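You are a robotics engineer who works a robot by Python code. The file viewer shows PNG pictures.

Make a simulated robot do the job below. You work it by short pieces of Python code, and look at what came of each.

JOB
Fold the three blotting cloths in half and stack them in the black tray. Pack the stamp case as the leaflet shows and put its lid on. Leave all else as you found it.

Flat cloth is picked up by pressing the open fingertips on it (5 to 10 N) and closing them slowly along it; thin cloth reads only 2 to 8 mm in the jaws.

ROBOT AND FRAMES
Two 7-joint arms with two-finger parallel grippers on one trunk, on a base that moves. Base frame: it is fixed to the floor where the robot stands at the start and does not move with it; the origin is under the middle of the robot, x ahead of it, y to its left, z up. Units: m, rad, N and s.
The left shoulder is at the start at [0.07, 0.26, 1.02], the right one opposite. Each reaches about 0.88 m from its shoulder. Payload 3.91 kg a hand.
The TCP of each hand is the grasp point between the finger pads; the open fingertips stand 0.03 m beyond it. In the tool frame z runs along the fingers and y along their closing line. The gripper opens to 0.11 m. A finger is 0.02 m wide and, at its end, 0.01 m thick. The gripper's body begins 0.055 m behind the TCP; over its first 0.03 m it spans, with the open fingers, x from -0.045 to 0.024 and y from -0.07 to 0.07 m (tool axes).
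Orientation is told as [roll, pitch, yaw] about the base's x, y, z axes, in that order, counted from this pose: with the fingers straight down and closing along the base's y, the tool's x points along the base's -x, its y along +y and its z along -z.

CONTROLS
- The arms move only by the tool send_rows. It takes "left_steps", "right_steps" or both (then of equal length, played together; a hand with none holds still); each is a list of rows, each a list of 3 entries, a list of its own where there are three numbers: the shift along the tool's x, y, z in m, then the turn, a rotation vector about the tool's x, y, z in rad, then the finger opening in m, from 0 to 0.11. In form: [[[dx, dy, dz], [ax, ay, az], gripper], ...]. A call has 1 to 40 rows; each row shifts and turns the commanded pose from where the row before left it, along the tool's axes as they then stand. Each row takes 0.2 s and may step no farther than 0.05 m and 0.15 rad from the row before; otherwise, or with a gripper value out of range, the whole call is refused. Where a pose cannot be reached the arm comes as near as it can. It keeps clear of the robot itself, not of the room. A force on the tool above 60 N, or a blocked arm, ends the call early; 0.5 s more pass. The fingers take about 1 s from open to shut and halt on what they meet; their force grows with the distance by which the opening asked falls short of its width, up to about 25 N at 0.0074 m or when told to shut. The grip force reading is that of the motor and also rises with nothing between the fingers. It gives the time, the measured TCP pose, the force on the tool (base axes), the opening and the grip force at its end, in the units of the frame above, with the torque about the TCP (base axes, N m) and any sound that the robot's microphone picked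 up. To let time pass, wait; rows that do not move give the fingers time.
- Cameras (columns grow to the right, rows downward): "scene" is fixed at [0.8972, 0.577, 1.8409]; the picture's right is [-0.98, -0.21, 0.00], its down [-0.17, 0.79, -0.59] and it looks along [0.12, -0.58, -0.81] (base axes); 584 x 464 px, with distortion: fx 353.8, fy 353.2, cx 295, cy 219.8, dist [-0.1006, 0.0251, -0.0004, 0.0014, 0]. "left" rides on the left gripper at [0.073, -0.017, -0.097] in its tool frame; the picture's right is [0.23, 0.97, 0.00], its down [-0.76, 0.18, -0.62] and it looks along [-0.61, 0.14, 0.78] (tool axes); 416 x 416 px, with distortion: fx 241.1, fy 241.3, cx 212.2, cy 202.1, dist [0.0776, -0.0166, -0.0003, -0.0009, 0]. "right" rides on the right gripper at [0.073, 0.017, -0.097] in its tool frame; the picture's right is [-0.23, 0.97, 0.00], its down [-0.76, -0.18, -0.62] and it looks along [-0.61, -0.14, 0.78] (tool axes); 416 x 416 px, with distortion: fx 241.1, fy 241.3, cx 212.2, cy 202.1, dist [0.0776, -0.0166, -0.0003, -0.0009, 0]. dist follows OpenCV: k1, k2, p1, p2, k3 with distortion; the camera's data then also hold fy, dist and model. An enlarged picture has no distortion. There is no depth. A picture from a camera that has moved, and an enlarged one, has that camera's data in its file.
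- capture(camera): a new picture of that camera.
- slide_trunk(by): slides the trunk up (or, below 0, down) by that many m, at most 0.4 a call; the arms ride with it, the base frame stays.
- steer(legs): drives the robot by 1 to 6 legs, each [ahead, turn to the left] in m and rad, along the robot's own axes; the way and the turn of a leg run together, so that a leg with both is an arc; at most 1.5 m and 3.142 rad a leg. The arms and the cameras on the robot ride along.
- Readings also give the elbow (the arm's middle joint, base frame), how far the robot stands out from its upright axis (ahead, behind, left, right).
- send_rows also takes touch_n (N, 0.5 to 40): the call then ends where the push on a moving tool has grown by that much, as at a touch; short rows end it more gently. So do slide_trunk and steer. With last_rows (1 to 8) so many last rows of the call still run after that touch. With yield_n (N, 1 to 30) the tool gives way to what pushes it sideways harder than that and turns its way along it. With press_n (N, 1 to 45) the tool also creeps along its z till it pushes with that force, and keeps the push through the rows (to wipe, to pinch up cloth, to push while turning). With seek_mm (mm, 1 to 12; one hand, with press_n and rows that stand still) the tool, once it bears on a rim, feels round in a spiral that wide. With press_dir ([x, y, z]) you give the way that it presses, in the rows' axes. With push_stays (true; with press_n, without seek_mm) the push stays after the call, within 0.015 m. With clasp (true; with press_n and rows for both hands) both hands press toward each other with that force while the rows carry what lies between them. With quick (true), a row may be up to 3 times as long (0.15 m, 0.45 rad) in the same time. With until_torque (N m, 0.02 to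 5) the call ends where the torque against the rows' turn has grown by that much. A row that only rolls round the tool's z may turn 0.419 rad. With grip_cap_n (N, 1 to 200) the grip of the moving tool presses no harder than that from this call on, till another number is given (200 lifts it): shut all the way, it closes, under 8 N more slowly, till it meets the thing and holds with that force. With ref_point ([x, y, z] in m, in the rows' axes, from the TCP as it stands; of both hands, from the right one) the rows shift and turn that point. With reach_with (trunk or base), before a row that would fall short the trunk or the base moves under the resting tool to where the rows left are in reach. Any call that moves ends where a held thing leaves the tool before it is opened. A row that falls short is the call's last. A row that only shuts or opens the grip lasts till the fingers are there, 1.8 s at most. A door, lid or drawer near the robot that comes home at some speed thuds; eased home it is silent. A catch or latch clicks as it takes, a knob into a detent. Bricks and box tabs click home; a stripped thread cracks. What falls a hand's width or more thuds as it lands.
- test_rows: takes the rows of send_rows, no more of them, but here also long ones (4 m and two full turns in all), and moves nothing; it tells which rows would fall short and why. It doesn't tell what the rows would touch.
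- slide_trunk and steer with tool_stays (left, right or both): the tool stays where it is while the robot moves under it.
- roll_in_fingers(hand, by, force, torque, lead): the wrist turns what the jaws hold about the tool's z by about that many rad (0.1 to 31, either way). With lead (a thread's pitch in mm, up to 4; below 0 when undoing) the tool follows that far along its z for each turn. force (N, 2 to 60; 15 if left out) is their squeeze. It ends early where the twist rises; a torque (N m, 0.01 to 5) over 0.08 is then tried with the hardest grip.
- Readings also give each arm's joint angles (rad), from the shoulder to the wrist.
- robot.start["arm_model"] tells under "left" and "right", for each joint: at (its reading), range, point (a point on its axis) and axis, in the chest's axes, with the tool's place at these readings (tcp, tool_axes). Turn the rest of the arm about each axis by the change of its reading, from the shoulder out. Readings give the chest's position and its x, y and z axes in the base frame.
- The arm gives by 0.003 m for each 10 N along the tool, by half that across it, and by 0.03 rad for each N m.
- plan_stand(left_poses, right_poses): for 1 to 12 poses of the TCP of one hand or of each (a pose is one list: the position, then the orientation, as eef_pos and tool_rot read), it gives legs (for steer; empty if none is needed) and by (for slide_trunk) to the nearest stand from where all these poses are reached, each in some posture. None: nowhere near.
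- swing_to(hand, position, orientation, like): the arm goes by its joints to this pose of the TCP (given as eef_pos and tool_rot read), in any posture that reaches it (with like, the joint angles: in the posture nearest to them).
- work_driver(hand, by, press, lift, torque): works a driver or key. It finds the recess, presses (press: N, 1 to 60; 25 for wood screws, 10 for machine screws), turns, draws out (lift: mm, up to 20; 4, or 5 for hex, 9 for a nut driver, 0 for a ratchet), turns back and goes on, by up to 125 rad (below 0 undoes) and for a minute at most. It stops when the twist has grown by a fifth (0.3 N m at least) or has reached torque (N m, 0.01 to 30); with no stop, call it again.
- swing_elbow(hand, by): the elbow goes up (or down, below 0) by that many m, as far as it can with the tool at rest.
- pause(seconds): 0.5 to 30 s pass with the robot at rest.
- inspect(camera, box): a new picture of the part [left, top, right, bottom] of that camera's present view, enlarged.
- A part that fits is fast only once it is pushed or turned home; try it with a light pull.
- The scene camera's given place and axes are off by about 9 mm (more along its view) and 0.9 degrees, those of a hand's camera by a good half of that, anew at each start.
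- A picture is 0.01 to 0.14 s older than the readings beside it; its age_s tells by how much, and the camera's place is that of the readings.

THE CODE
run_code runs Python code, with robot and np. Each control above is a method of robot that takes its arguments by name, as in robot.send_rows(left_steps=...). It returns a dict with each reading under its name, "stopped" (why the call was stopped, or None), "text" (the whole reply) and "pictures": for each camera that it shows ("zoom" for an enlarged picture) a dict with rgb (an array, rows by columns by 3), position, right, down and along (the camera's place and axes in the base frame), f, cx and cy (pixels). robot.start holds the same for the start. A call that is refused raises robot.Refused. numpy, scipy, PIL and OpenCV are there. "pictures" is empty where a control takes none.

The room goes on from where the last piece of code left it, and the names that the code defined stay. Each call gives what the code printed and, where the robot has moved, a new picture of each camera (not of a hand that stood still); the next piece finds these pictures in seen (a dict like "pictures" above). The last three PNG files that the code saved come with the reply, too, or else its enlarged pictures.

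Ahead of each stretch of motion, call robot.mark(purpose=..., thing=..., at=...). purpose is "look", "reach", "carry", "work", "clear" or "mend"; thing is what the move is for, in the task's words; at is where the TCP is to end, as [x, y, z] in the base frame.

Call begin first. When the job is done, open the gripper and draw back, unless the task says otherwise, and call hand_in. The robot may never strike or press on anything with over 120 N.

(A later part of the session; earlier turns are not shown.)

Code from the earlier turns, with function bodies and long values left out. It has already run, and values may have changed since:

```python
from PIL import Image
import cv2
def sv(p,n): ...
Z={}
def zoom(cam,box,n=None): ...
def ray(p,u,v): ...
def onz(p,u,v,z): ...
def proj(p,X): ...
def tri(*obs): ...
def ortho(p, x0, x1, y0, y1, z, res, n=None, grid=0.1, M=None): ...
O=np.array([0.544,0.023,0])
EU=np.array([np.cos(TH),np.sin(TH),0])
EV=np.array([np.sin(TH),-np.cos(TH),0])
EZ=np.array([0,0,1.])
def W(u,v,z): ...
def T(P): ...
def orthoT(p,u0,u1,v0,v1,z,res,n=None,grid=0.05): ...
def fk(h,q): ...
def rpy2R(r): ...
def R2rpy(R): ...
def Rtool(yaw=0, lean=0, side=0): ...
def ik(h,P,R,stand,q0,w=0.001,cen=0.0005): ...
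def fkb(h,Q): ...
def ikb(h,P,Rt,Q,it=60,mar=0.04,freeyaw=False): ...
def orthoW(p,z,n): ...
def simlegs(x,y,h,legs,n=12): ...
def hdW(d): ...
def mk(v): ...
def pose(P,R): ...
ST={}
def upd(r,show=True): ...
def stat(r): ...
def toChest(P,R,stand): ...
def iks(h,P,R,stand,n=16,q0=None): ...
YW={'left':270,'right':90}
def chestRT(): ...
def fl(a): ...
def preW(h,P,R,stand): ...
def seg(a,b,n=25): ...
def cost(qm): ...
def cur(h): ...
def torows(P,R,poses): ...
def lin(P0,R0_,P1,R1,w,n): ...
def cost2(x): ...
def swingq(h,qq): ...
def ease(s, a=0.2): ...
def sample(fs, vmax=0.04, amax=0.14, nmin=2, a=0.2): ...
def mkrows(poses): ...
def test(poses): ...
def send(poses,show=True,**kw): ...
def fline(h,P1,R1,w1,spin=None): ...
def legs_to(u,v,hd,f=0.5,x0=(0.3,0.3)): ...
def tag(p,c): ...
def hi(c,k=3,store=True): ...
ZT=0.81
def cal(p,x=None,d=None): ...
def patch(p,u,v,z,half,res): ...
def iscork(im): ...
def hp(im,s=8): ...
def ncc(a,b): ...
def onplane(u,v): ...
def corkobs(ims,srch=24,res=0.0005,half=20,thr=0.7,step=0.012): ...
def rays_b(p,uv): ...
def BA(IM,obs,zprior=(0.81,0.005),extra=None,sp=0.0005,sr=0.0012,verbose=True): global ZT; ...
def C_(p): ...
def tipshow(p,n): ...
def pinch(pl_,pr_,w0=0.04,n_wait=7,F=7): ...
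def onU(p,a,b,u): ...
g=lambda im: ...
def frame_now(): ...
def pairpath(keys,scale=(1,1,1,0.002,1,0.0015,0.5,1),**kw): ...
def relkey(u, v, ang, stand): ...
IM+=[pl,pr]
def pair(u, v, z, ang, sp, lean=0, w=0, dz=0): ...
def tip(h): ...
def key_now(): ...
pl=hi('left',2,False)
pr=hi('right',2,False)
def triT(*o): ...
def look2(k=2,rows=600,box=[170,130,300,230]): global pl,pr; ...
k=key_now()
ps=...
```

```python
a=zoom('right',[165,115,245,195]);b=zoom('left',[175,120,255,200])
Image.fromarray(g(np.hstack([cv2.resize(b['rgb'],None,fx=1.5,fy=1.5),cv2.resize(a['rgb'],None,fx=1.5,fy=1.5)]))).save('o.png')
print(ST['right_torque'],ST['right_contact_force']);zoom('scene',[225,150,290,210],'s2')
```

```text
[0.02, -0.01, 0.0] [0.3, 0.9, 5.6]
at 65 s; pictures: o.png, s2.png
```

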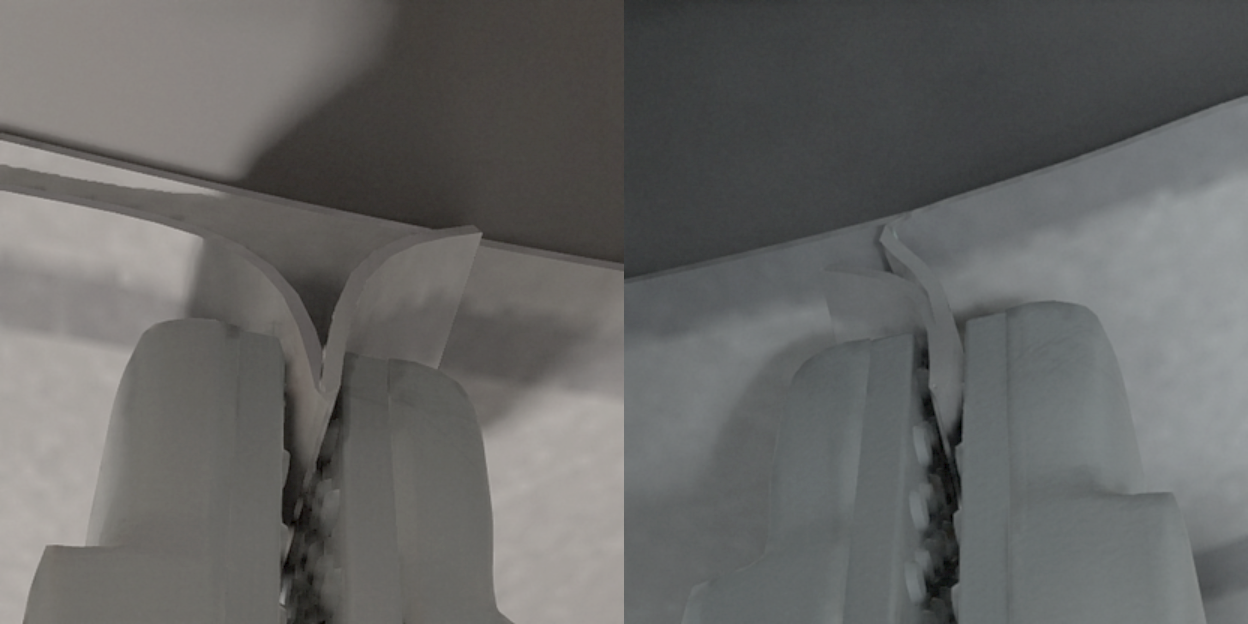

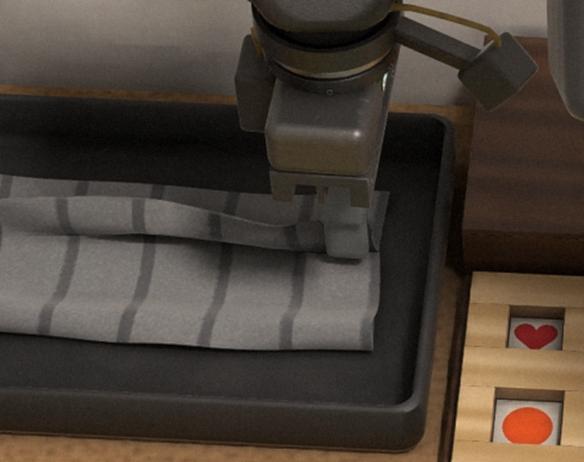

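```python
def unpinch(w1=0.047,F=2.5,nw=5):
    ws=[0.007]*nw+list(np.linspace(0.012,w1,8))+[w1]
    ps={}
    for h in('left','right'):
        P0,R=cur(h);ps[h]=[(P0+EV*(w-0.007)/2,R,w) for w in ws]
    return send(ps,press_n=F)
r=unpinch();look2()
```

```text
t=68.0 stopped: None
  left [0.8288 0.4445 0.84  ] rot [   0.     0.1 -173. ] F [0.2, 0.1, 0.1] w 0.0372 g 0.1 q [ 1.62 -0.12 -2.58  0.46 -1.01  0.9   0.41]
  right [0.6112 0.4397 0.8379] rot [0.2 0.2 7. ] F [-0.2, 0.4, 0.8] w 0.0372 g 0.4 q [ 1.74 -0.18 -2.26  0.96 -1.04  0.53  1.64]
  base [ 0.4017 -0.1423] hd 22.1 chest z 1.1394
  err left [-0.0009 -0.0071 -0.0067] 0.42
  err right [-0.0003 -0.0042 -0.0106] 0.38
at 68 s; pictures: scene, right, left, o.png, s.png
```

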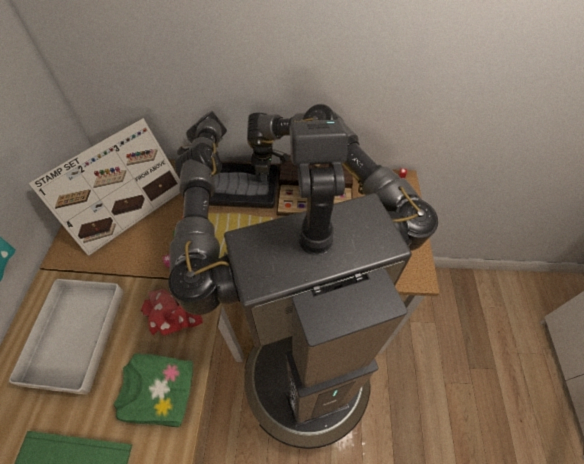

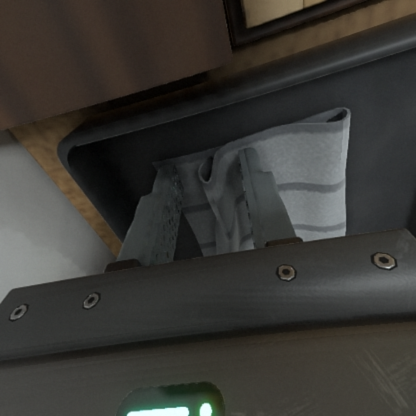

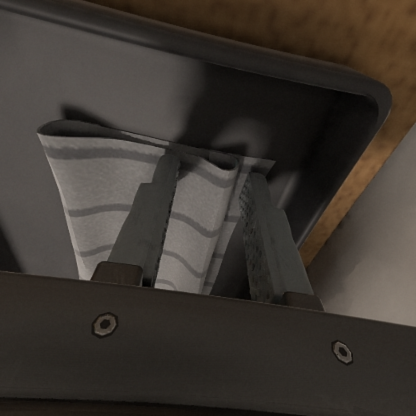

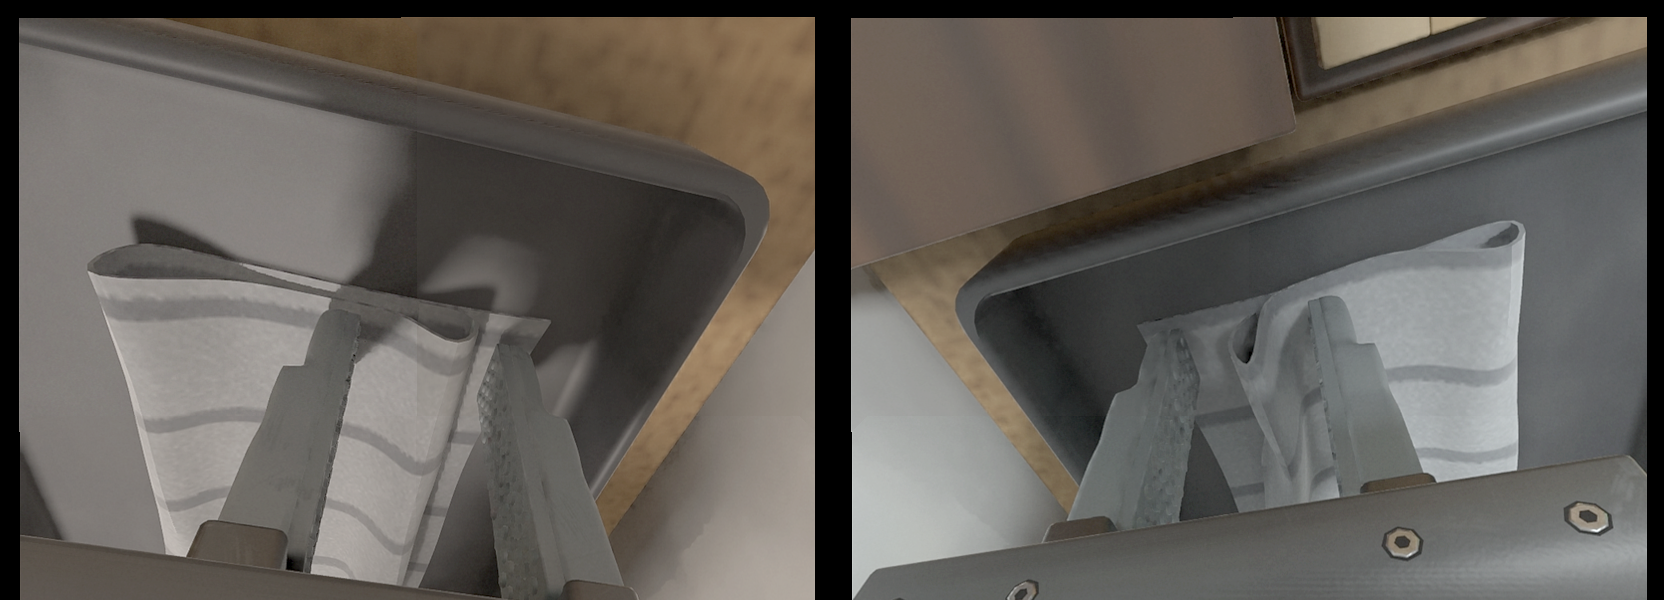

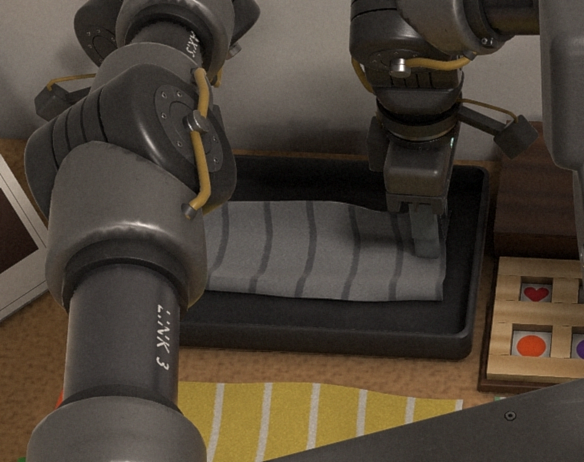

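```python
print(r['text'][:700])
a=zoom('right',[140,110,270,240]);b=zoom('left',[160,110,290,240]);tag(a,'right');tag(b,'left')
Image.fromarray(g(np.hstack([cv2.resize(b['rgb'],None,fx=2,fy=2),cv2.resize(a['rgb'],None,fx=2,fy=2)]))).save('o.png')
def sideview(p,u,v0=0.33,v1=0.50,z0=0.795,z1=0.85,res=0.00015):
    vs=np.arange(v0,v1,res);zs=np.arange(z1,z0,-res);V,Zz=np.meshgrid(vs,zs);P=O+u*EU+V.reshape(-1,1)*EV+Zz.reshape(-1,1)*EZ
    uv=proj(C_(p),P).astype(np.float32);im=np.ascontiguousarray(g(cv2.remap(p['rgb'],uv[:,0].reshape(V.shape),uv[:,1].reshape(V.shape),cv2.INTER_CUBIC)))
    for gv in np.arange(np.ceil(v0*100)/100,v1,0.01): c=int((gv-v0)/res);cv2.line(im,(c,0),(c,12),(255,255,0));cv2.putText(im,'%.2f'%gv,(c+2,12),0,0.4,(255,255,0))
    for gz in np.arange(0.80,z1,0.01): c=int((z1-gz)/res);cv2.line(im,(0,c),(12,c),(255,255,0));cv2.putText(im,'%.2f'%gz,(14,c+4),0,0.4,(255,255,0))
    return im
pl=hi('left',4,False);pr=hi('right',4,False)
Image.fromarray(np.vstack([sideview(pl,0.8445),sideview(pr,0.597)])).save('sv.png')
```

```text
time: 68.0
left_eef_pos: [1.4308, -0.2902, 0.84]
left_tool_rot: [0.0, 0.002, -3.019]
left_contact_force: [0.2, 0.1, 0.1]
left_torque: [-0.01, 0.03, 0.0]
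left_width: 0.0372
left_gripper_force: 0.1
left_joint angles: [1.618, -0.119, -2.58, 0.456, -1.014, 0.897, 0.407]
left_elbow: [1.317, -0.052, 1.131]
left hand out of reach, approached as far as the arm can: row 11 (row 11: joint 3 at its end (1 is at the shoulder); short by 0.001 m and 0.0 rad)
right_eef_pos: [1.215, -0.3186, 0.8379]
right_tool_rot: [0.004, 0.004, 0.122]
right_contact_force: [-0.2, 0.4, 0.8]
right_torque: [-0.01, 0.0, 0.01]
right_width: 0.0372
right_gripper_force: 0.4
right_joint angles: [1.735, -0.176, -2.255, 0.96, -1.045,
at 68 s; pictures: o.png, sv.png
```

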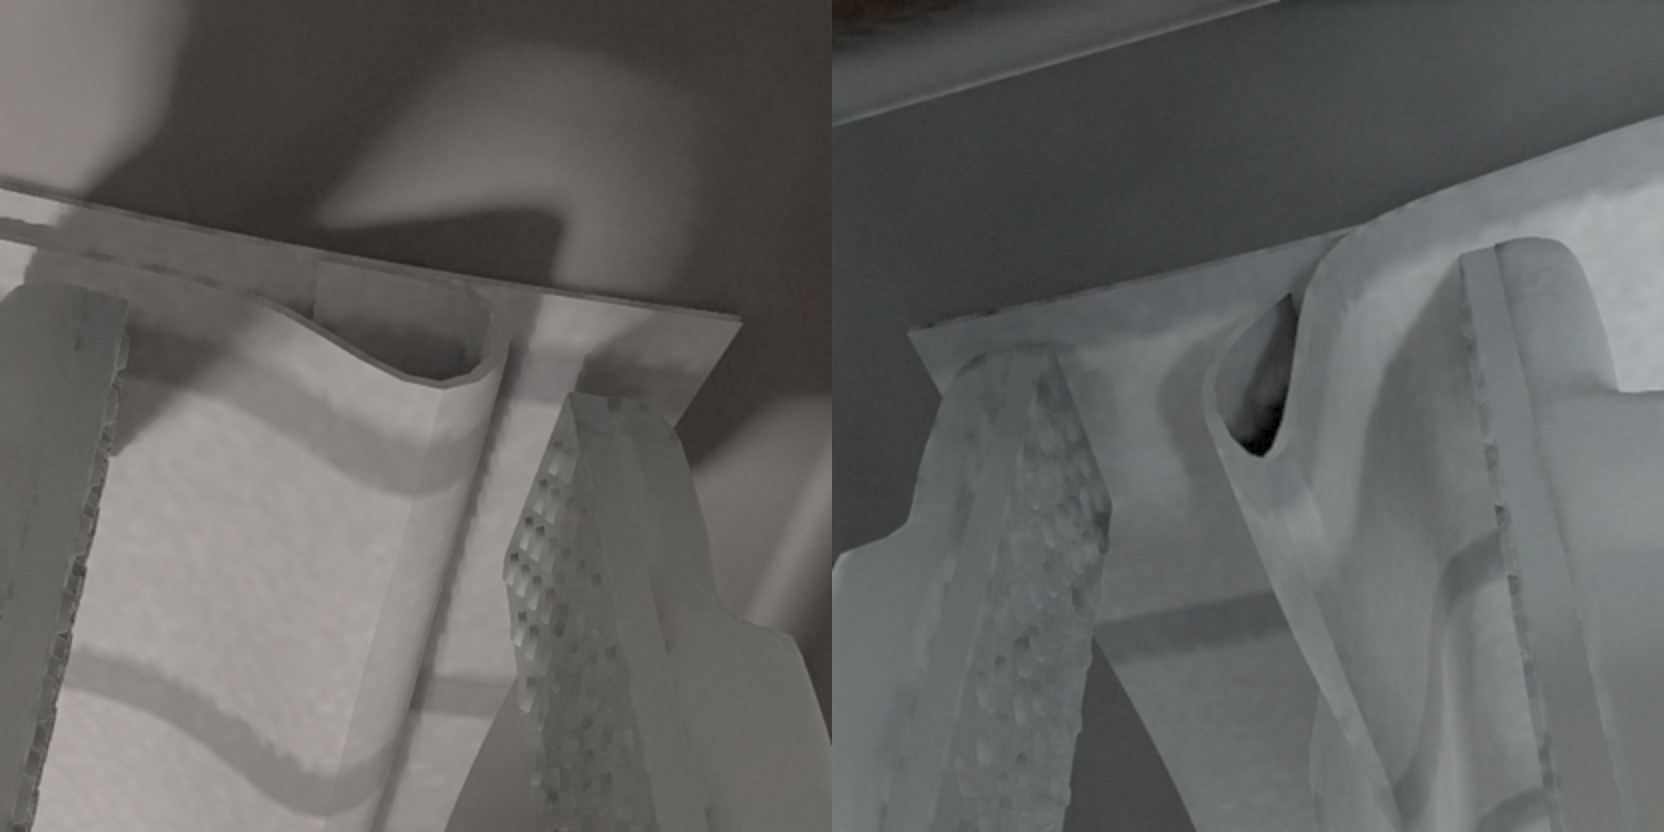

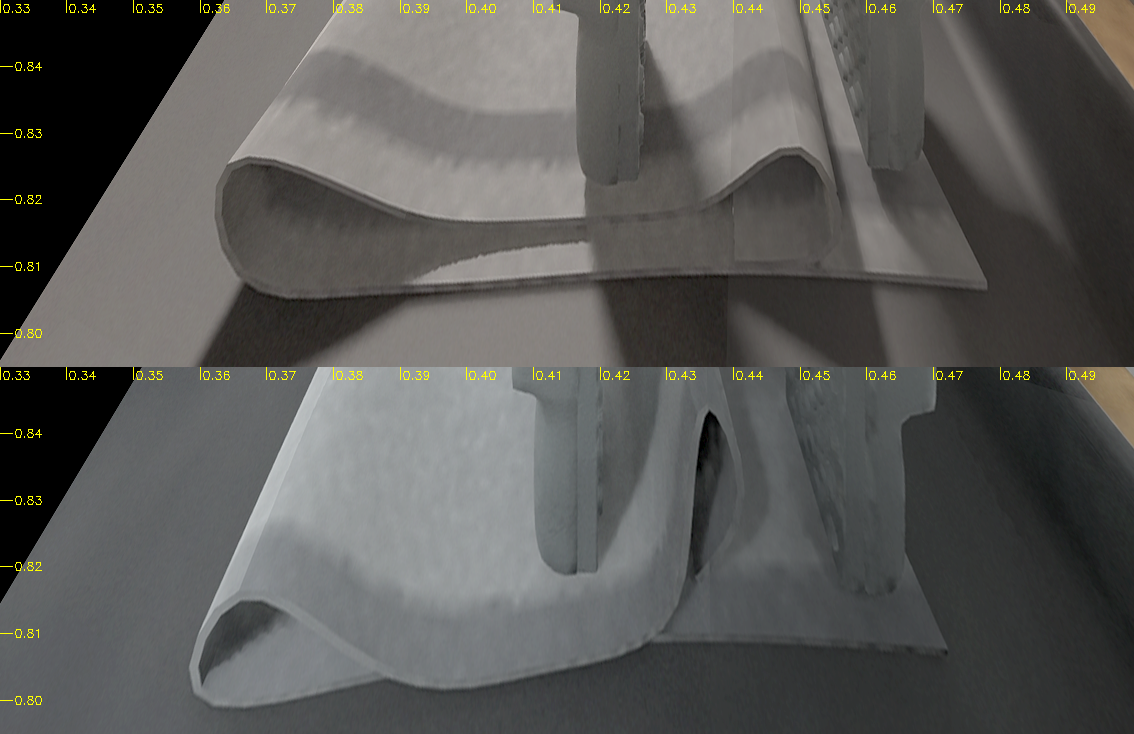

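```python
robot.mark(purpose='mend',thing='grey blotting cloth',at=fl(W(0.83,0.361,0.842)))
k=list(key_now());k[6]=0.037;print(np.round(k,4))
ps=pairpath([k,(0.72,0.438,0.845,-1.5,0.219,0,0.038),(0.719,0.39,0.852,-1,0.221,0,0.04),(0.7185,0.361,0.838,-0.8,0.223,0,0.04),(0.7185,0.360,0.82,-0.8,0.223,0,0.04)],vmax=0.016,a=0.2)
if test(ps): r=send(ps)
pl=hi('left',3,False);pr=hi('right',3,False)
Image.fromarray(np.vstack([sideview(pl,0.8445,0.31,0.49),sideview(pr,0.594,0.31,0.49)])).save('sv.png')
```

```text
[ 0.72    0.442   0.809  -1.2847  0.2178 -0.1151  0.037   0.0021]
test: 14 rows: every row is in reach
t=71.6 stopped: None
  left [0.8306 0.3624 0.8501] rot [   0.2    0.3 -171.9] F [0.1, 0.1, 0.3] w 0.0401 g 0.1 q [ 1.77  0.26 -2.15  1.22 -1.13  0.35  0.59]
  right [0.6072 0.3588 0.8494] rot [ 0.1 -0.3  8. ] F [-0.3, 0.2, -0.1] w 0.0401 g 0.0 q [ 1.76 -0.08 -2.02  1.34 -1.15  0.28  1.84]
  base [ 0.4017 -0.1423] hd 22.1 chest z 1.1387
  err left [0.0007 0.0008 0.0001] 0.37
  err right [ 0.0002  0.0004 -0.0006] 0.32
at 72 s; pictures: scene, right, left, sv.png
```

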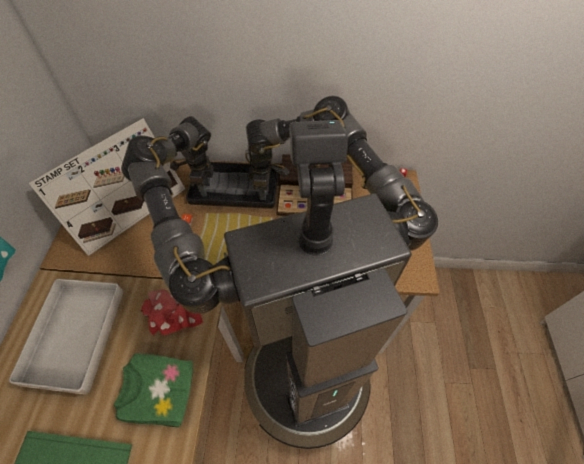

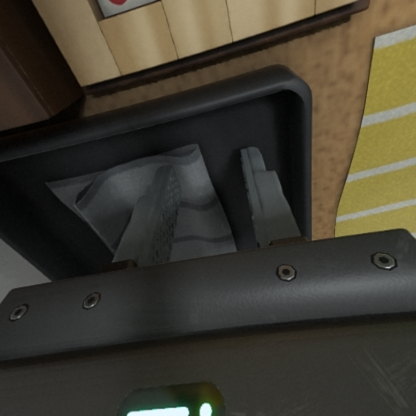

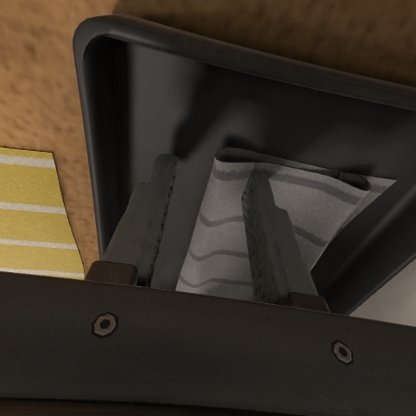

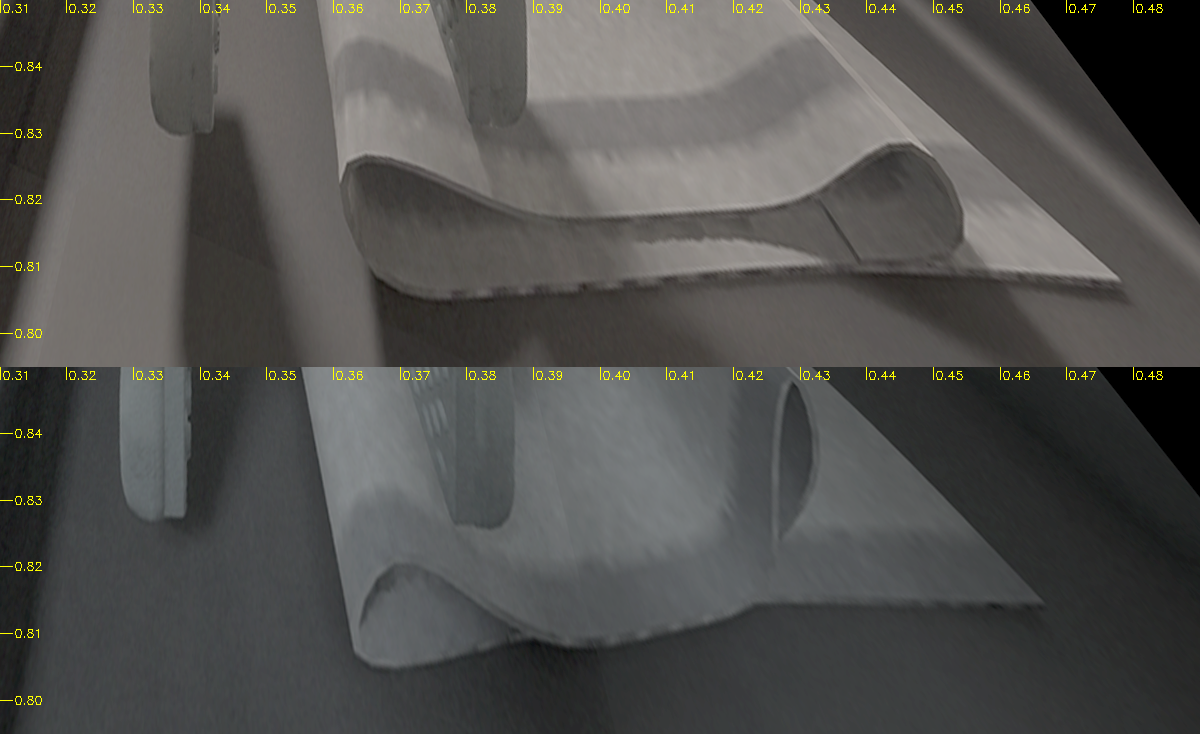

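```python
ws=[0.04]*6+list(np.arange(0.035,0.001,-0.005))+[0,0,0]
ps={}
for h in('left','right'):
    P0,R=cur(h);ps[h]=[(P0-EZ*0.005*min(1,(i+1)/2)+EV*(0.04-max(w,0.003))/2,R,w) for i,w in enumerate(ws)]
r=send(ps,press_n=4)
if min(ST['left_width'],ST['right_width'])>0.0015:
    k=key_now()
    ps=pairpath([k,(0.7185,0.39,0.87,-0.5,0.222,5),(0.7185,0.455,0.935,0,0.222,12)],vmax=0.014,a=0.3)
    if test(ps): r=send(ps)
look2(box=[170,110,300,220])
```

```text
t=75.0 stopped: None
  left [0.8302 0.3801 0.8374] rot [   0.3    0.2 -172. ] F [-0.7, 1.0, 4.0] w 0.005 g 3.6 q [ 1.73  0.2  -2.18  1.08 -1.11  0.4   0.53]
  right [0.6068 0.3758 0.8379] rot [-0.1 -0.2  8. ] F [-0.3, 1.2, 4.1] w 0.0044 g 3.7 q [ 1.73 -0.09 -2.05  1.26 -1.14  0.3   1.78]
  base [ 0.4017 -0.1423] hd 22.1 chest z 1.1387
  err left [-0.0004 -0.0008 -0.0077] 0.2
  err right [-0.0004 -0.0016 -0.0065] 0.26
test: 17 rows: every row is in reach
t=78.8 stopped: None
  left [0.8303 0.4502 0.9614] rot [  11.6    0.  -171.3] F [-0.1, 0.2, 0.0] w 0.0025 g 24.8 q [ 1.88  0.13 -2.13  0.9  -1.14  0.48  0.46]
  right [0.607  0.4503 0.9622] rot [-11.9   0.    8.6] F [0.1, 0.0, -0.1] w 0.0025 g 24.9 q [ 1.96 -0.11 -2.08  1.15 -1.23  0.36  1.65]
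  base [ 0.4017 -0.1423] hd 22.1 chest z 1.1387
  err left [ 0.0008  0.0015 -0.0029] 0.37
  err right [-0.0005  0.0015 -0.0021] 0.18
at 80 s; pictures: scene, right, left, o.png, s.png
```

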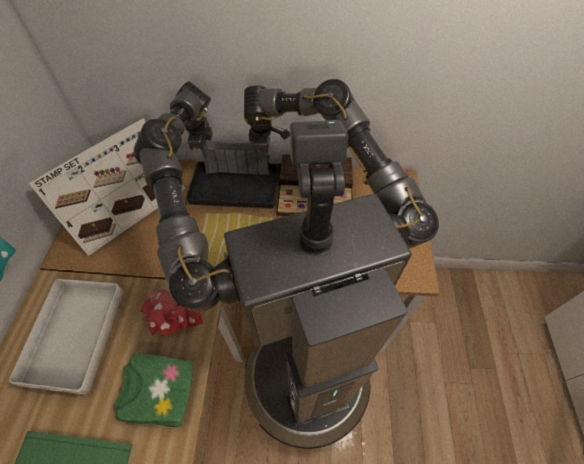

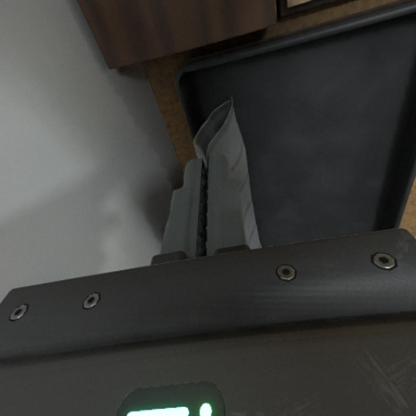

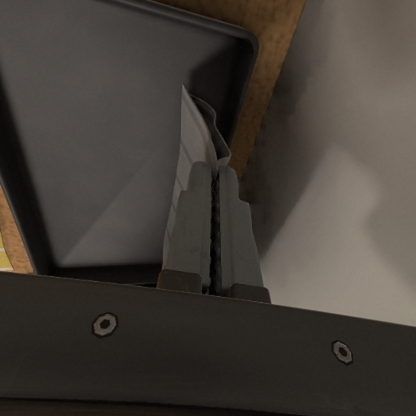

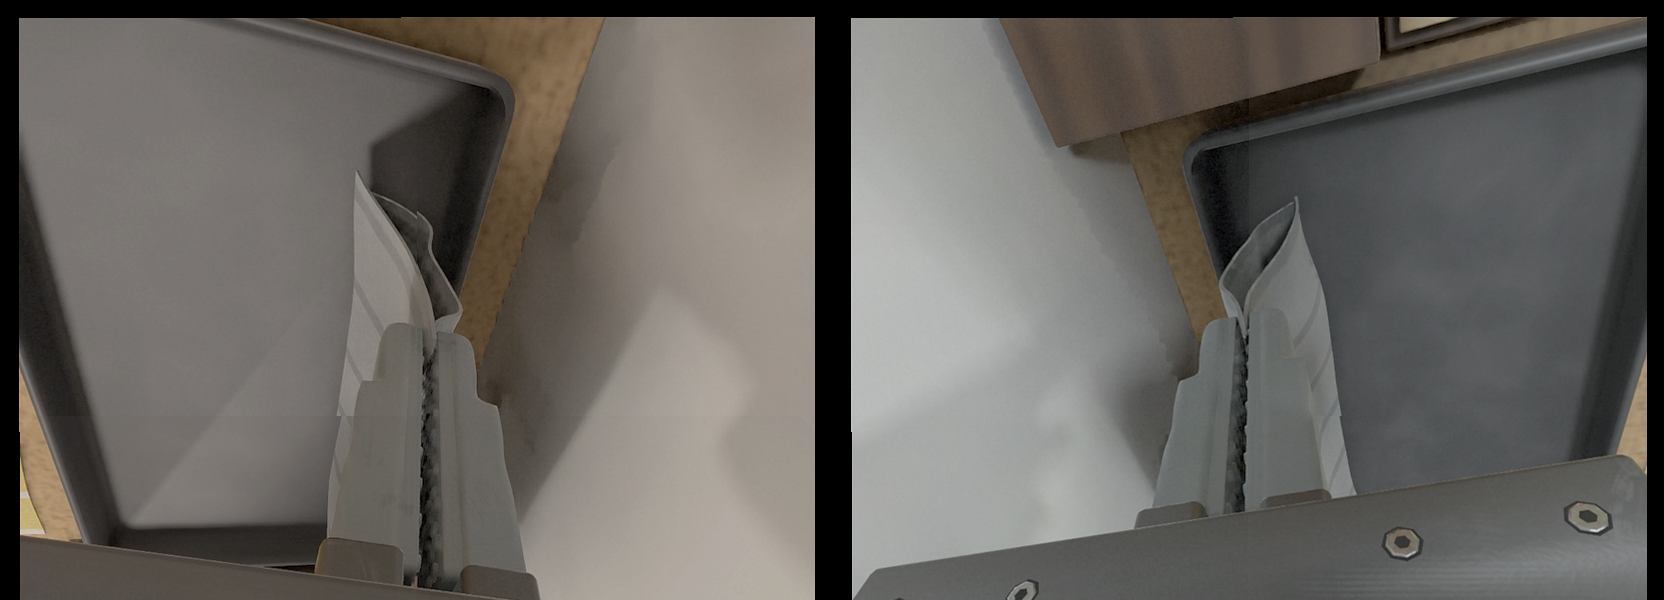

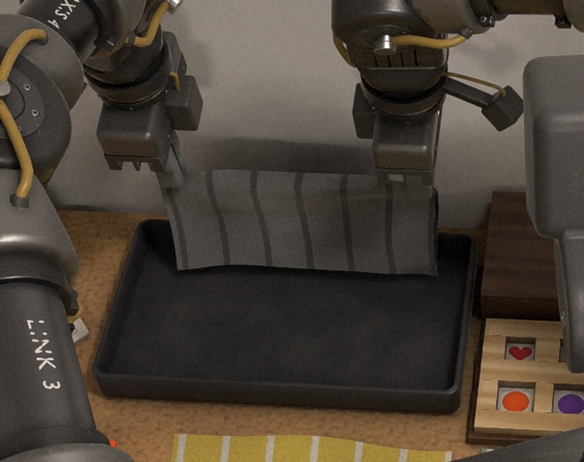

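```python
a=zoom('right',[170,85,260,175]);b=zoom('left',[160,75,260,175]);tag(a,'right');tag(b,'left')
Image.fromarray(g(np.hstack([cv2.resize(b['rgb'],None,fx=2,fy=2),cv2.resize(a['rgb'],None,fx=2,fy=2)]))).save('o.png')
print(triT((Z['s'],178,270),(pl,357,171)),triT((Z['s'],437,275),(pr,1296-832,197)))
c=zoom('scene',[195,130,285,190]);Image.fromarray(g(c['rgb'])).save('s2.png')
print(onU(C_(pl),370,192,0.842),onU(C_(pl),418,212,0.842),onU(C_(pl),462,312,0.842))
```

```text
(array([0.8464, 0.4447, 0.8248]), [0.0014, 0.0014]) (array([0.5977, 0.4556, 0.8255]), [0.0004, 0.0004])
[0.842  0.4495 0.8315] [0.842  0.4679 0.8465] [0.842  0.4661 0.9273]
at 80 s; pictures: o.png, s2.png
```

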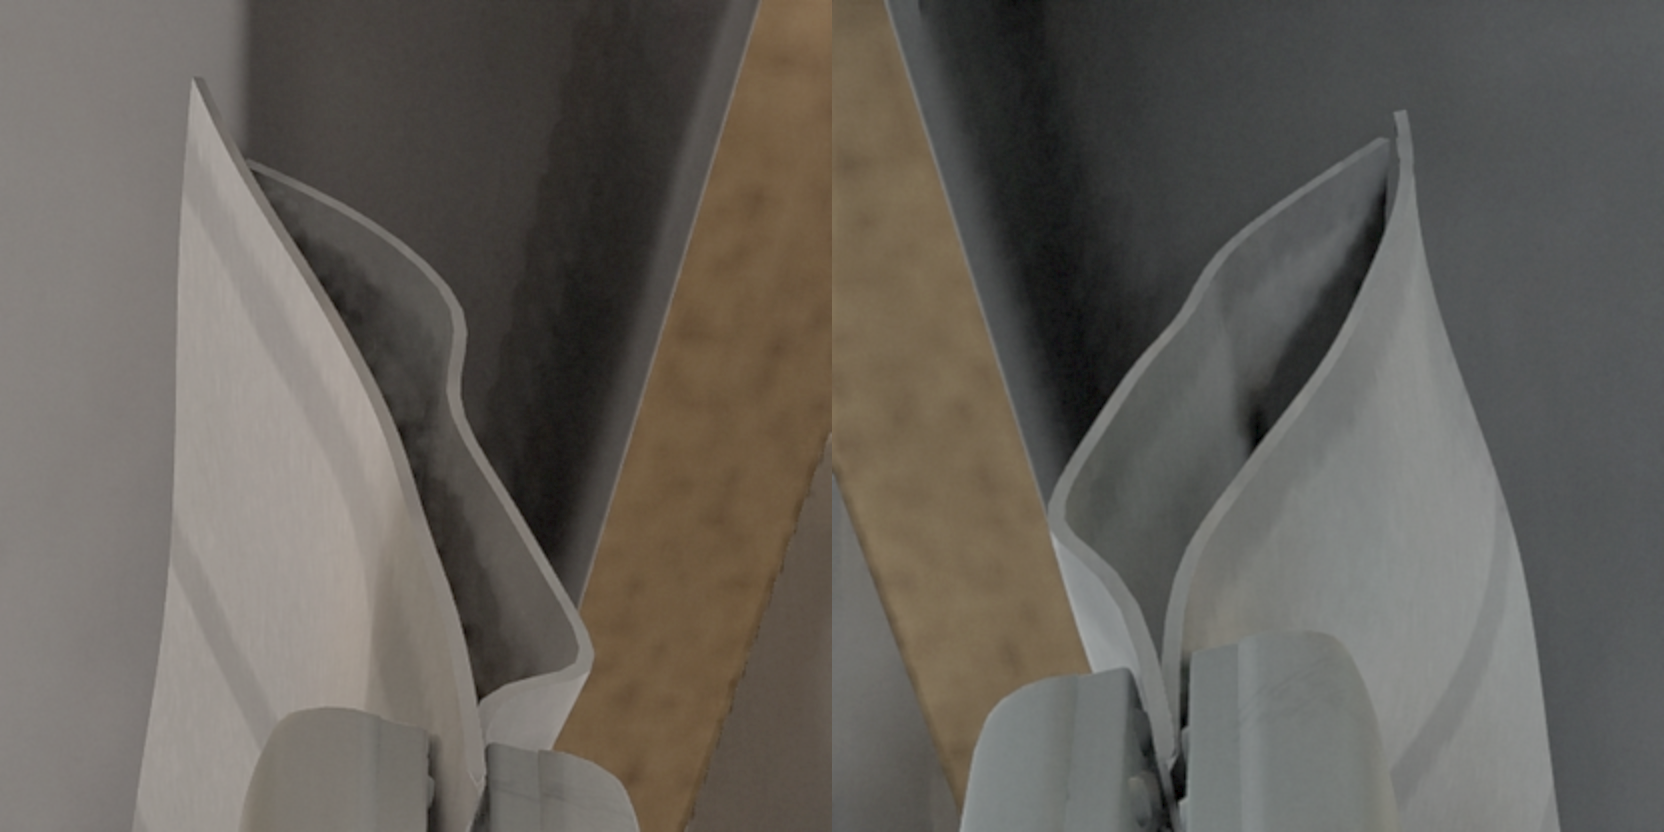

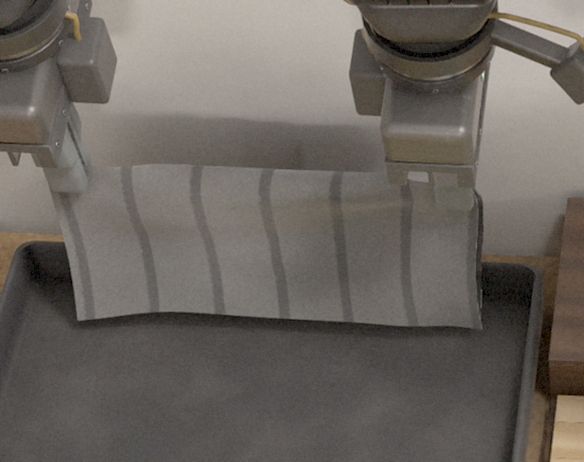

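```python
k=key_now()
ps=pairpath([k,(0.72,0.468,0.917,0,0.222,14),(0.72,0.432,0.884,0,0.222,20),(0.72,0.392,0.848,0,0.222,29),(0.72,0.361,0.823,0,0.222,35)],vmax=0.012,a=0.2)
if test(ps): r=send(ps)
def sv2(v0=0.31,v1=0.50,ul=0.845,ur=0.596,z1=0.86):
    global pl,pr
    pl=hi('left',3,False);pr=hi('right',3,False)
    Image.fromarray(np.vstack([sideview(pl,ul,v0,v1,z1=z1,res=0.0002),sideview(pr,ur,v0,v1,z1=z1,res=0.0002)])).save('sv.png')
sv2()
```

```text
test: 22 rows: every row is in reach
t=84.8 stopped: None
  left [0.8306 0.3438 0.8471] rot [  35.1    0.  -170.9] F [-0.1, -0.2, 0.0] w 0.0025 g 24.5 q [ 1.69  0.66 -2.04  1.84 -0.7  -0.42  0.67]
  right [0.609  0.344  0.8476] rot [-34.8  -0.1   8.9] F [0.1, -0.1, -0.1] w 0.0025 g 25.1 q [ 1.81 -0.31 -2.14  1.62 -1.32 -0.26  2.32]
  base [ 0.4017 -0.1423] hd 22.1 chest z 1.1395
  err left [-0.0004  0.0001 -0.0005] 0.36
  err right [-0.      0.0002  0.    ] 0.28
at 85 s; pictures: scene, right, left, sv.png
```

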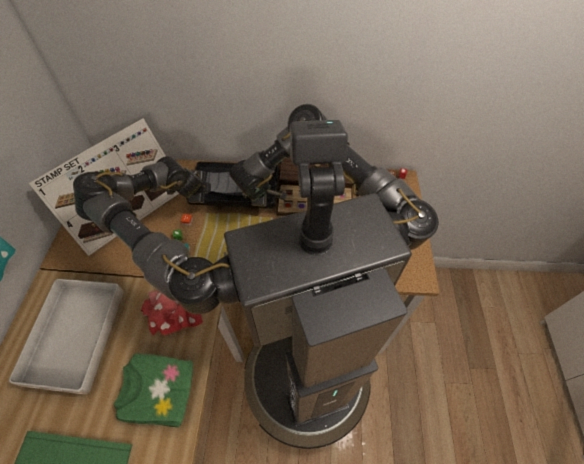

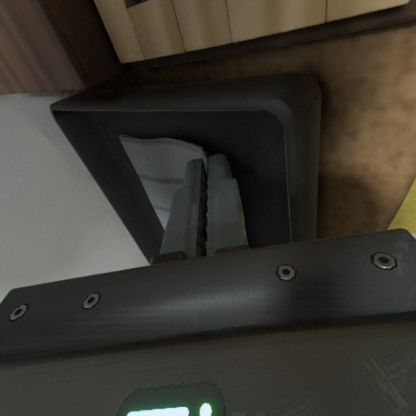

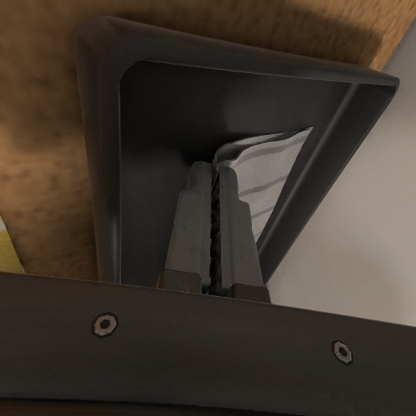

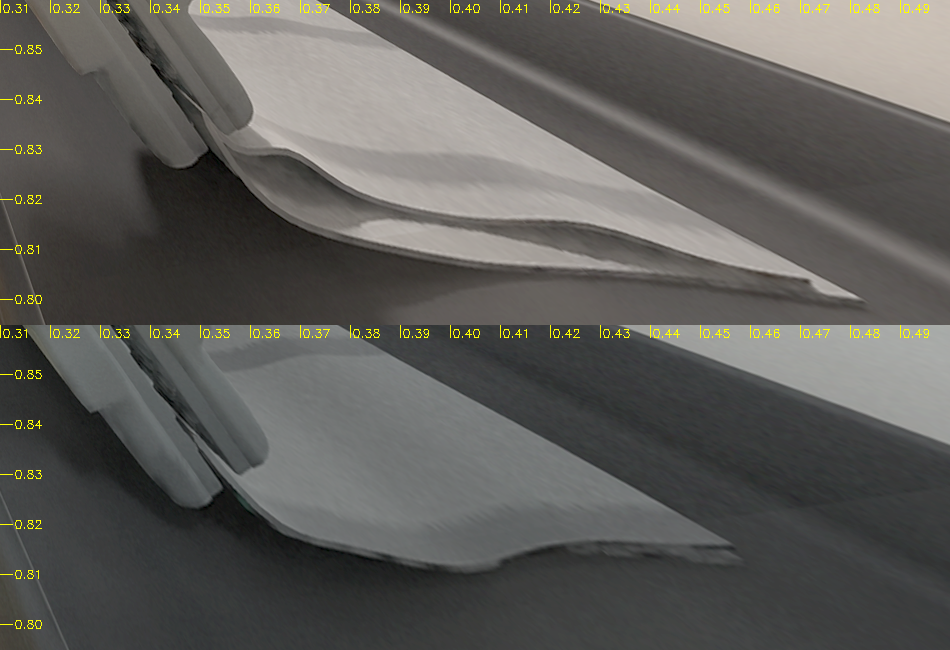

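```python
robot.mark(purpose='clear',thing='grey blotting cloth',at=fl(W(0.82,0.29,0.93)))
def release(kend,w=0.018):
    k=list(key_now());l=np.radians(k[5]);k[6]=w
    k1=list(k);k1[1]-=0.03*np.sin(l);k1[2]+=0.03*np.cos(l)
    ps=pairpath([k,k1,kend],vmax=0.018,a=0.3)
    for h in ps: ps[h]=[(*cur(h),w)]*3+ps[h]
    if test(ps): return send(ps)
r=release((0.712,0.29,0.905,0,0.222,15,0.04))
look2()
for u in(0.575,0.795):
    h='right' if u<.7 else 'left';print(h,iks(h,W(u,0.145,0.832),Rtool(YW[h]),(0.4017,-0.1423,22.1,1.14)))
```

```text
test: 12 rows: every row is in reach
t=88.0 stopped: None
  left [0.8228 0.282  0.9346] rot [  15.    -0.3 -171.4] F [-0.1, 0.0, 0.1] w 0.0384 g 0.0 q [ 1.97  0.61 -2.03  1.9  -1.09  0.04  0.9 ]
  right [0.6012 0.2813 0.9336] rot [-15.1   0.1   8.7] F [0.1, -0.2, -0.1] w 0.0384 g 0.1 q [ 2.01 -0.18 -1.94  1.76 -1.23  0.15  2.29]
  base [ 0.4017 -0.1423] hd 22.1 chest z 1.1396
  err left [-0.0002 -0.0002  0.0006] 0.34
  err right [ 0.0002 -0.0009 -0.0004] 0.18
right (array([ 1.6728, -0.2225, -1.8349,  1.9575, -1.2678, -0.0141,  2.5502]), np.float64(2.4651193510302147e-16), np.float64(0.1789046494101039), array([ 0.3314,  0.0525, -0.308 ]))
left (array([ 1.8232,  0.6331, -2.1427,  2.2175, -1.1133, -0.0802,  1.1213]), np.float64(9.493571961486438e-16), np.float64(0.2958147794402044), array([ 0.4142,  0.2563, -0.308 ]))
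at 88 s; pictures: scene, right, left, o.png, s.png
```

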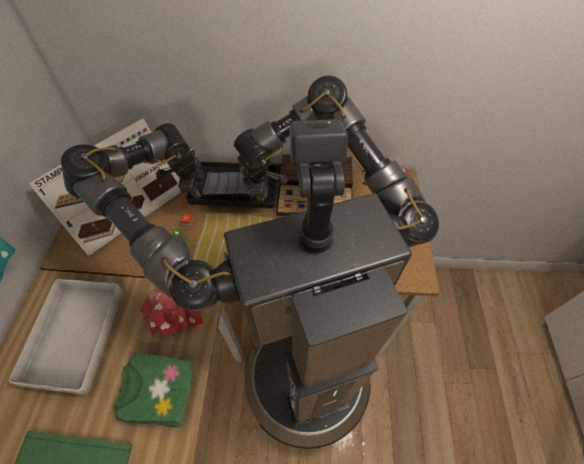

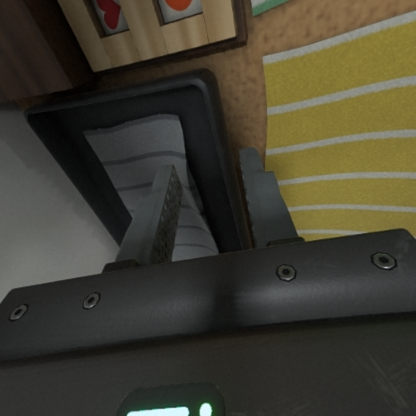

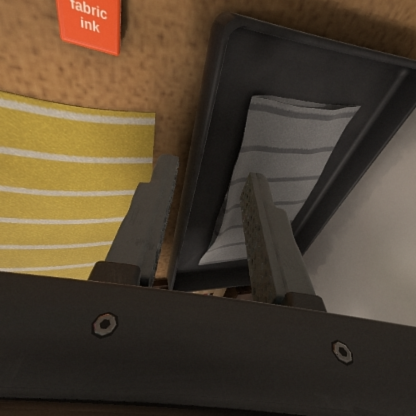

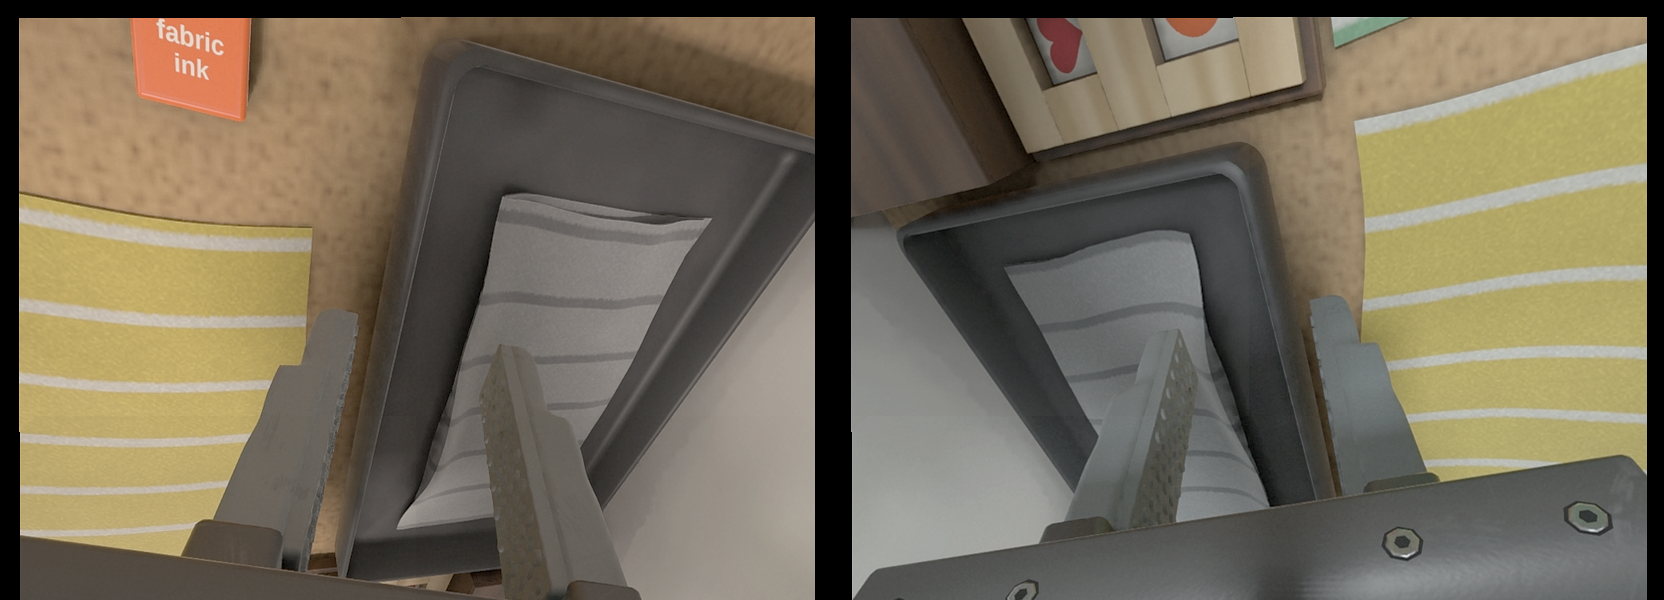

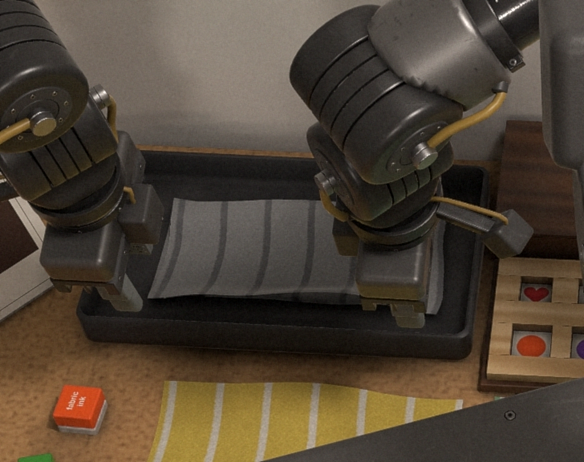

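```python
print('grey corners',triT((Z['s'],174,198),(pl,711,219)),triT((Z['s'],149,298),(pl,502,196)),triT((Z['s'],441,313),(pr,1190-832,234)),T(onz(C_(pr),1005-832,267,0.81)))
obs=corkobs(IM,thr=0.65,srch=8,step=0.015);print(len(obs));BA(IM,obs,zprior=(0.8005,0.001))
ims=[orthoT(C_(p),0.26,0.94,0.0,0.30,ZT+.001,0.0006) for p in (Z['all'] ,IM[-1],IM[-2])] if Z['all'].setdefault('cam','scene') else 0
Image.fromarray(np.vstack(ims)).save('o.png')
```

```text
grey corners (array([0.8485, 0.4685, 0.8089]), [0.0006, 0.0006]) (array([0.8432, 0.3456, 0.8141]), [0.0008, 0.0008]) (array([0.5906, 0.3371, 0.8271]), [0.001, 0.001]) [0.6001 0.4679 0.81  ]
493
left [ 1.7  0.5  9.4  4.6 -8.1  0.5] +- [0.6 0.5 1.  0.8 0.8 1.1]
right [ 3.1  3.1 -3.7  0.5  2.2  3. ] +- [0.6 0.5 1.  0.8 0.9 1.2]
scene [ 3.5  1.5 -5.9  0.   4.3  8.9] +- [1.5 1.2 1.5 1.  0.9 1.1]
ZT 0.8013 +- 0.0009 median err mm 0.053175696381621354 90% 0.1858895890230518
[[ 0.3  0.2  0.   1.2 -0.2 -0.1]
 [ 0.1 -0.1  0.2 -0.1 -0.6 -0.1]
 [ 0.1  0.2  0.2 -0.6  0.2  0.2]
 [-0.   0.  -0.   0.   0.1 -0. ]
 [-0.2  0.  -0.2  0.   0.1  0. ]
 [-0.2 -0.1 -0.1 -0.5  0.1 -0.2]
 [-0.  -0.  -0.2  0.1 -0.1 -0.1]
 [-0.  -0.3  0.  -0.2  0.4  0.1]
 [ 0.  -0.   0.   0.3 -0.1 -0.2]
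 [-0.2  0.  -0.  -0.8  0.3 -0.1]
 [ 0.1 -0.2 -0.2  0.1 -0.4  0.2]
 [ 0.   0.1  0.2  0.2 -0.7  0.1]]
at 88 s; pictures: o.png
```

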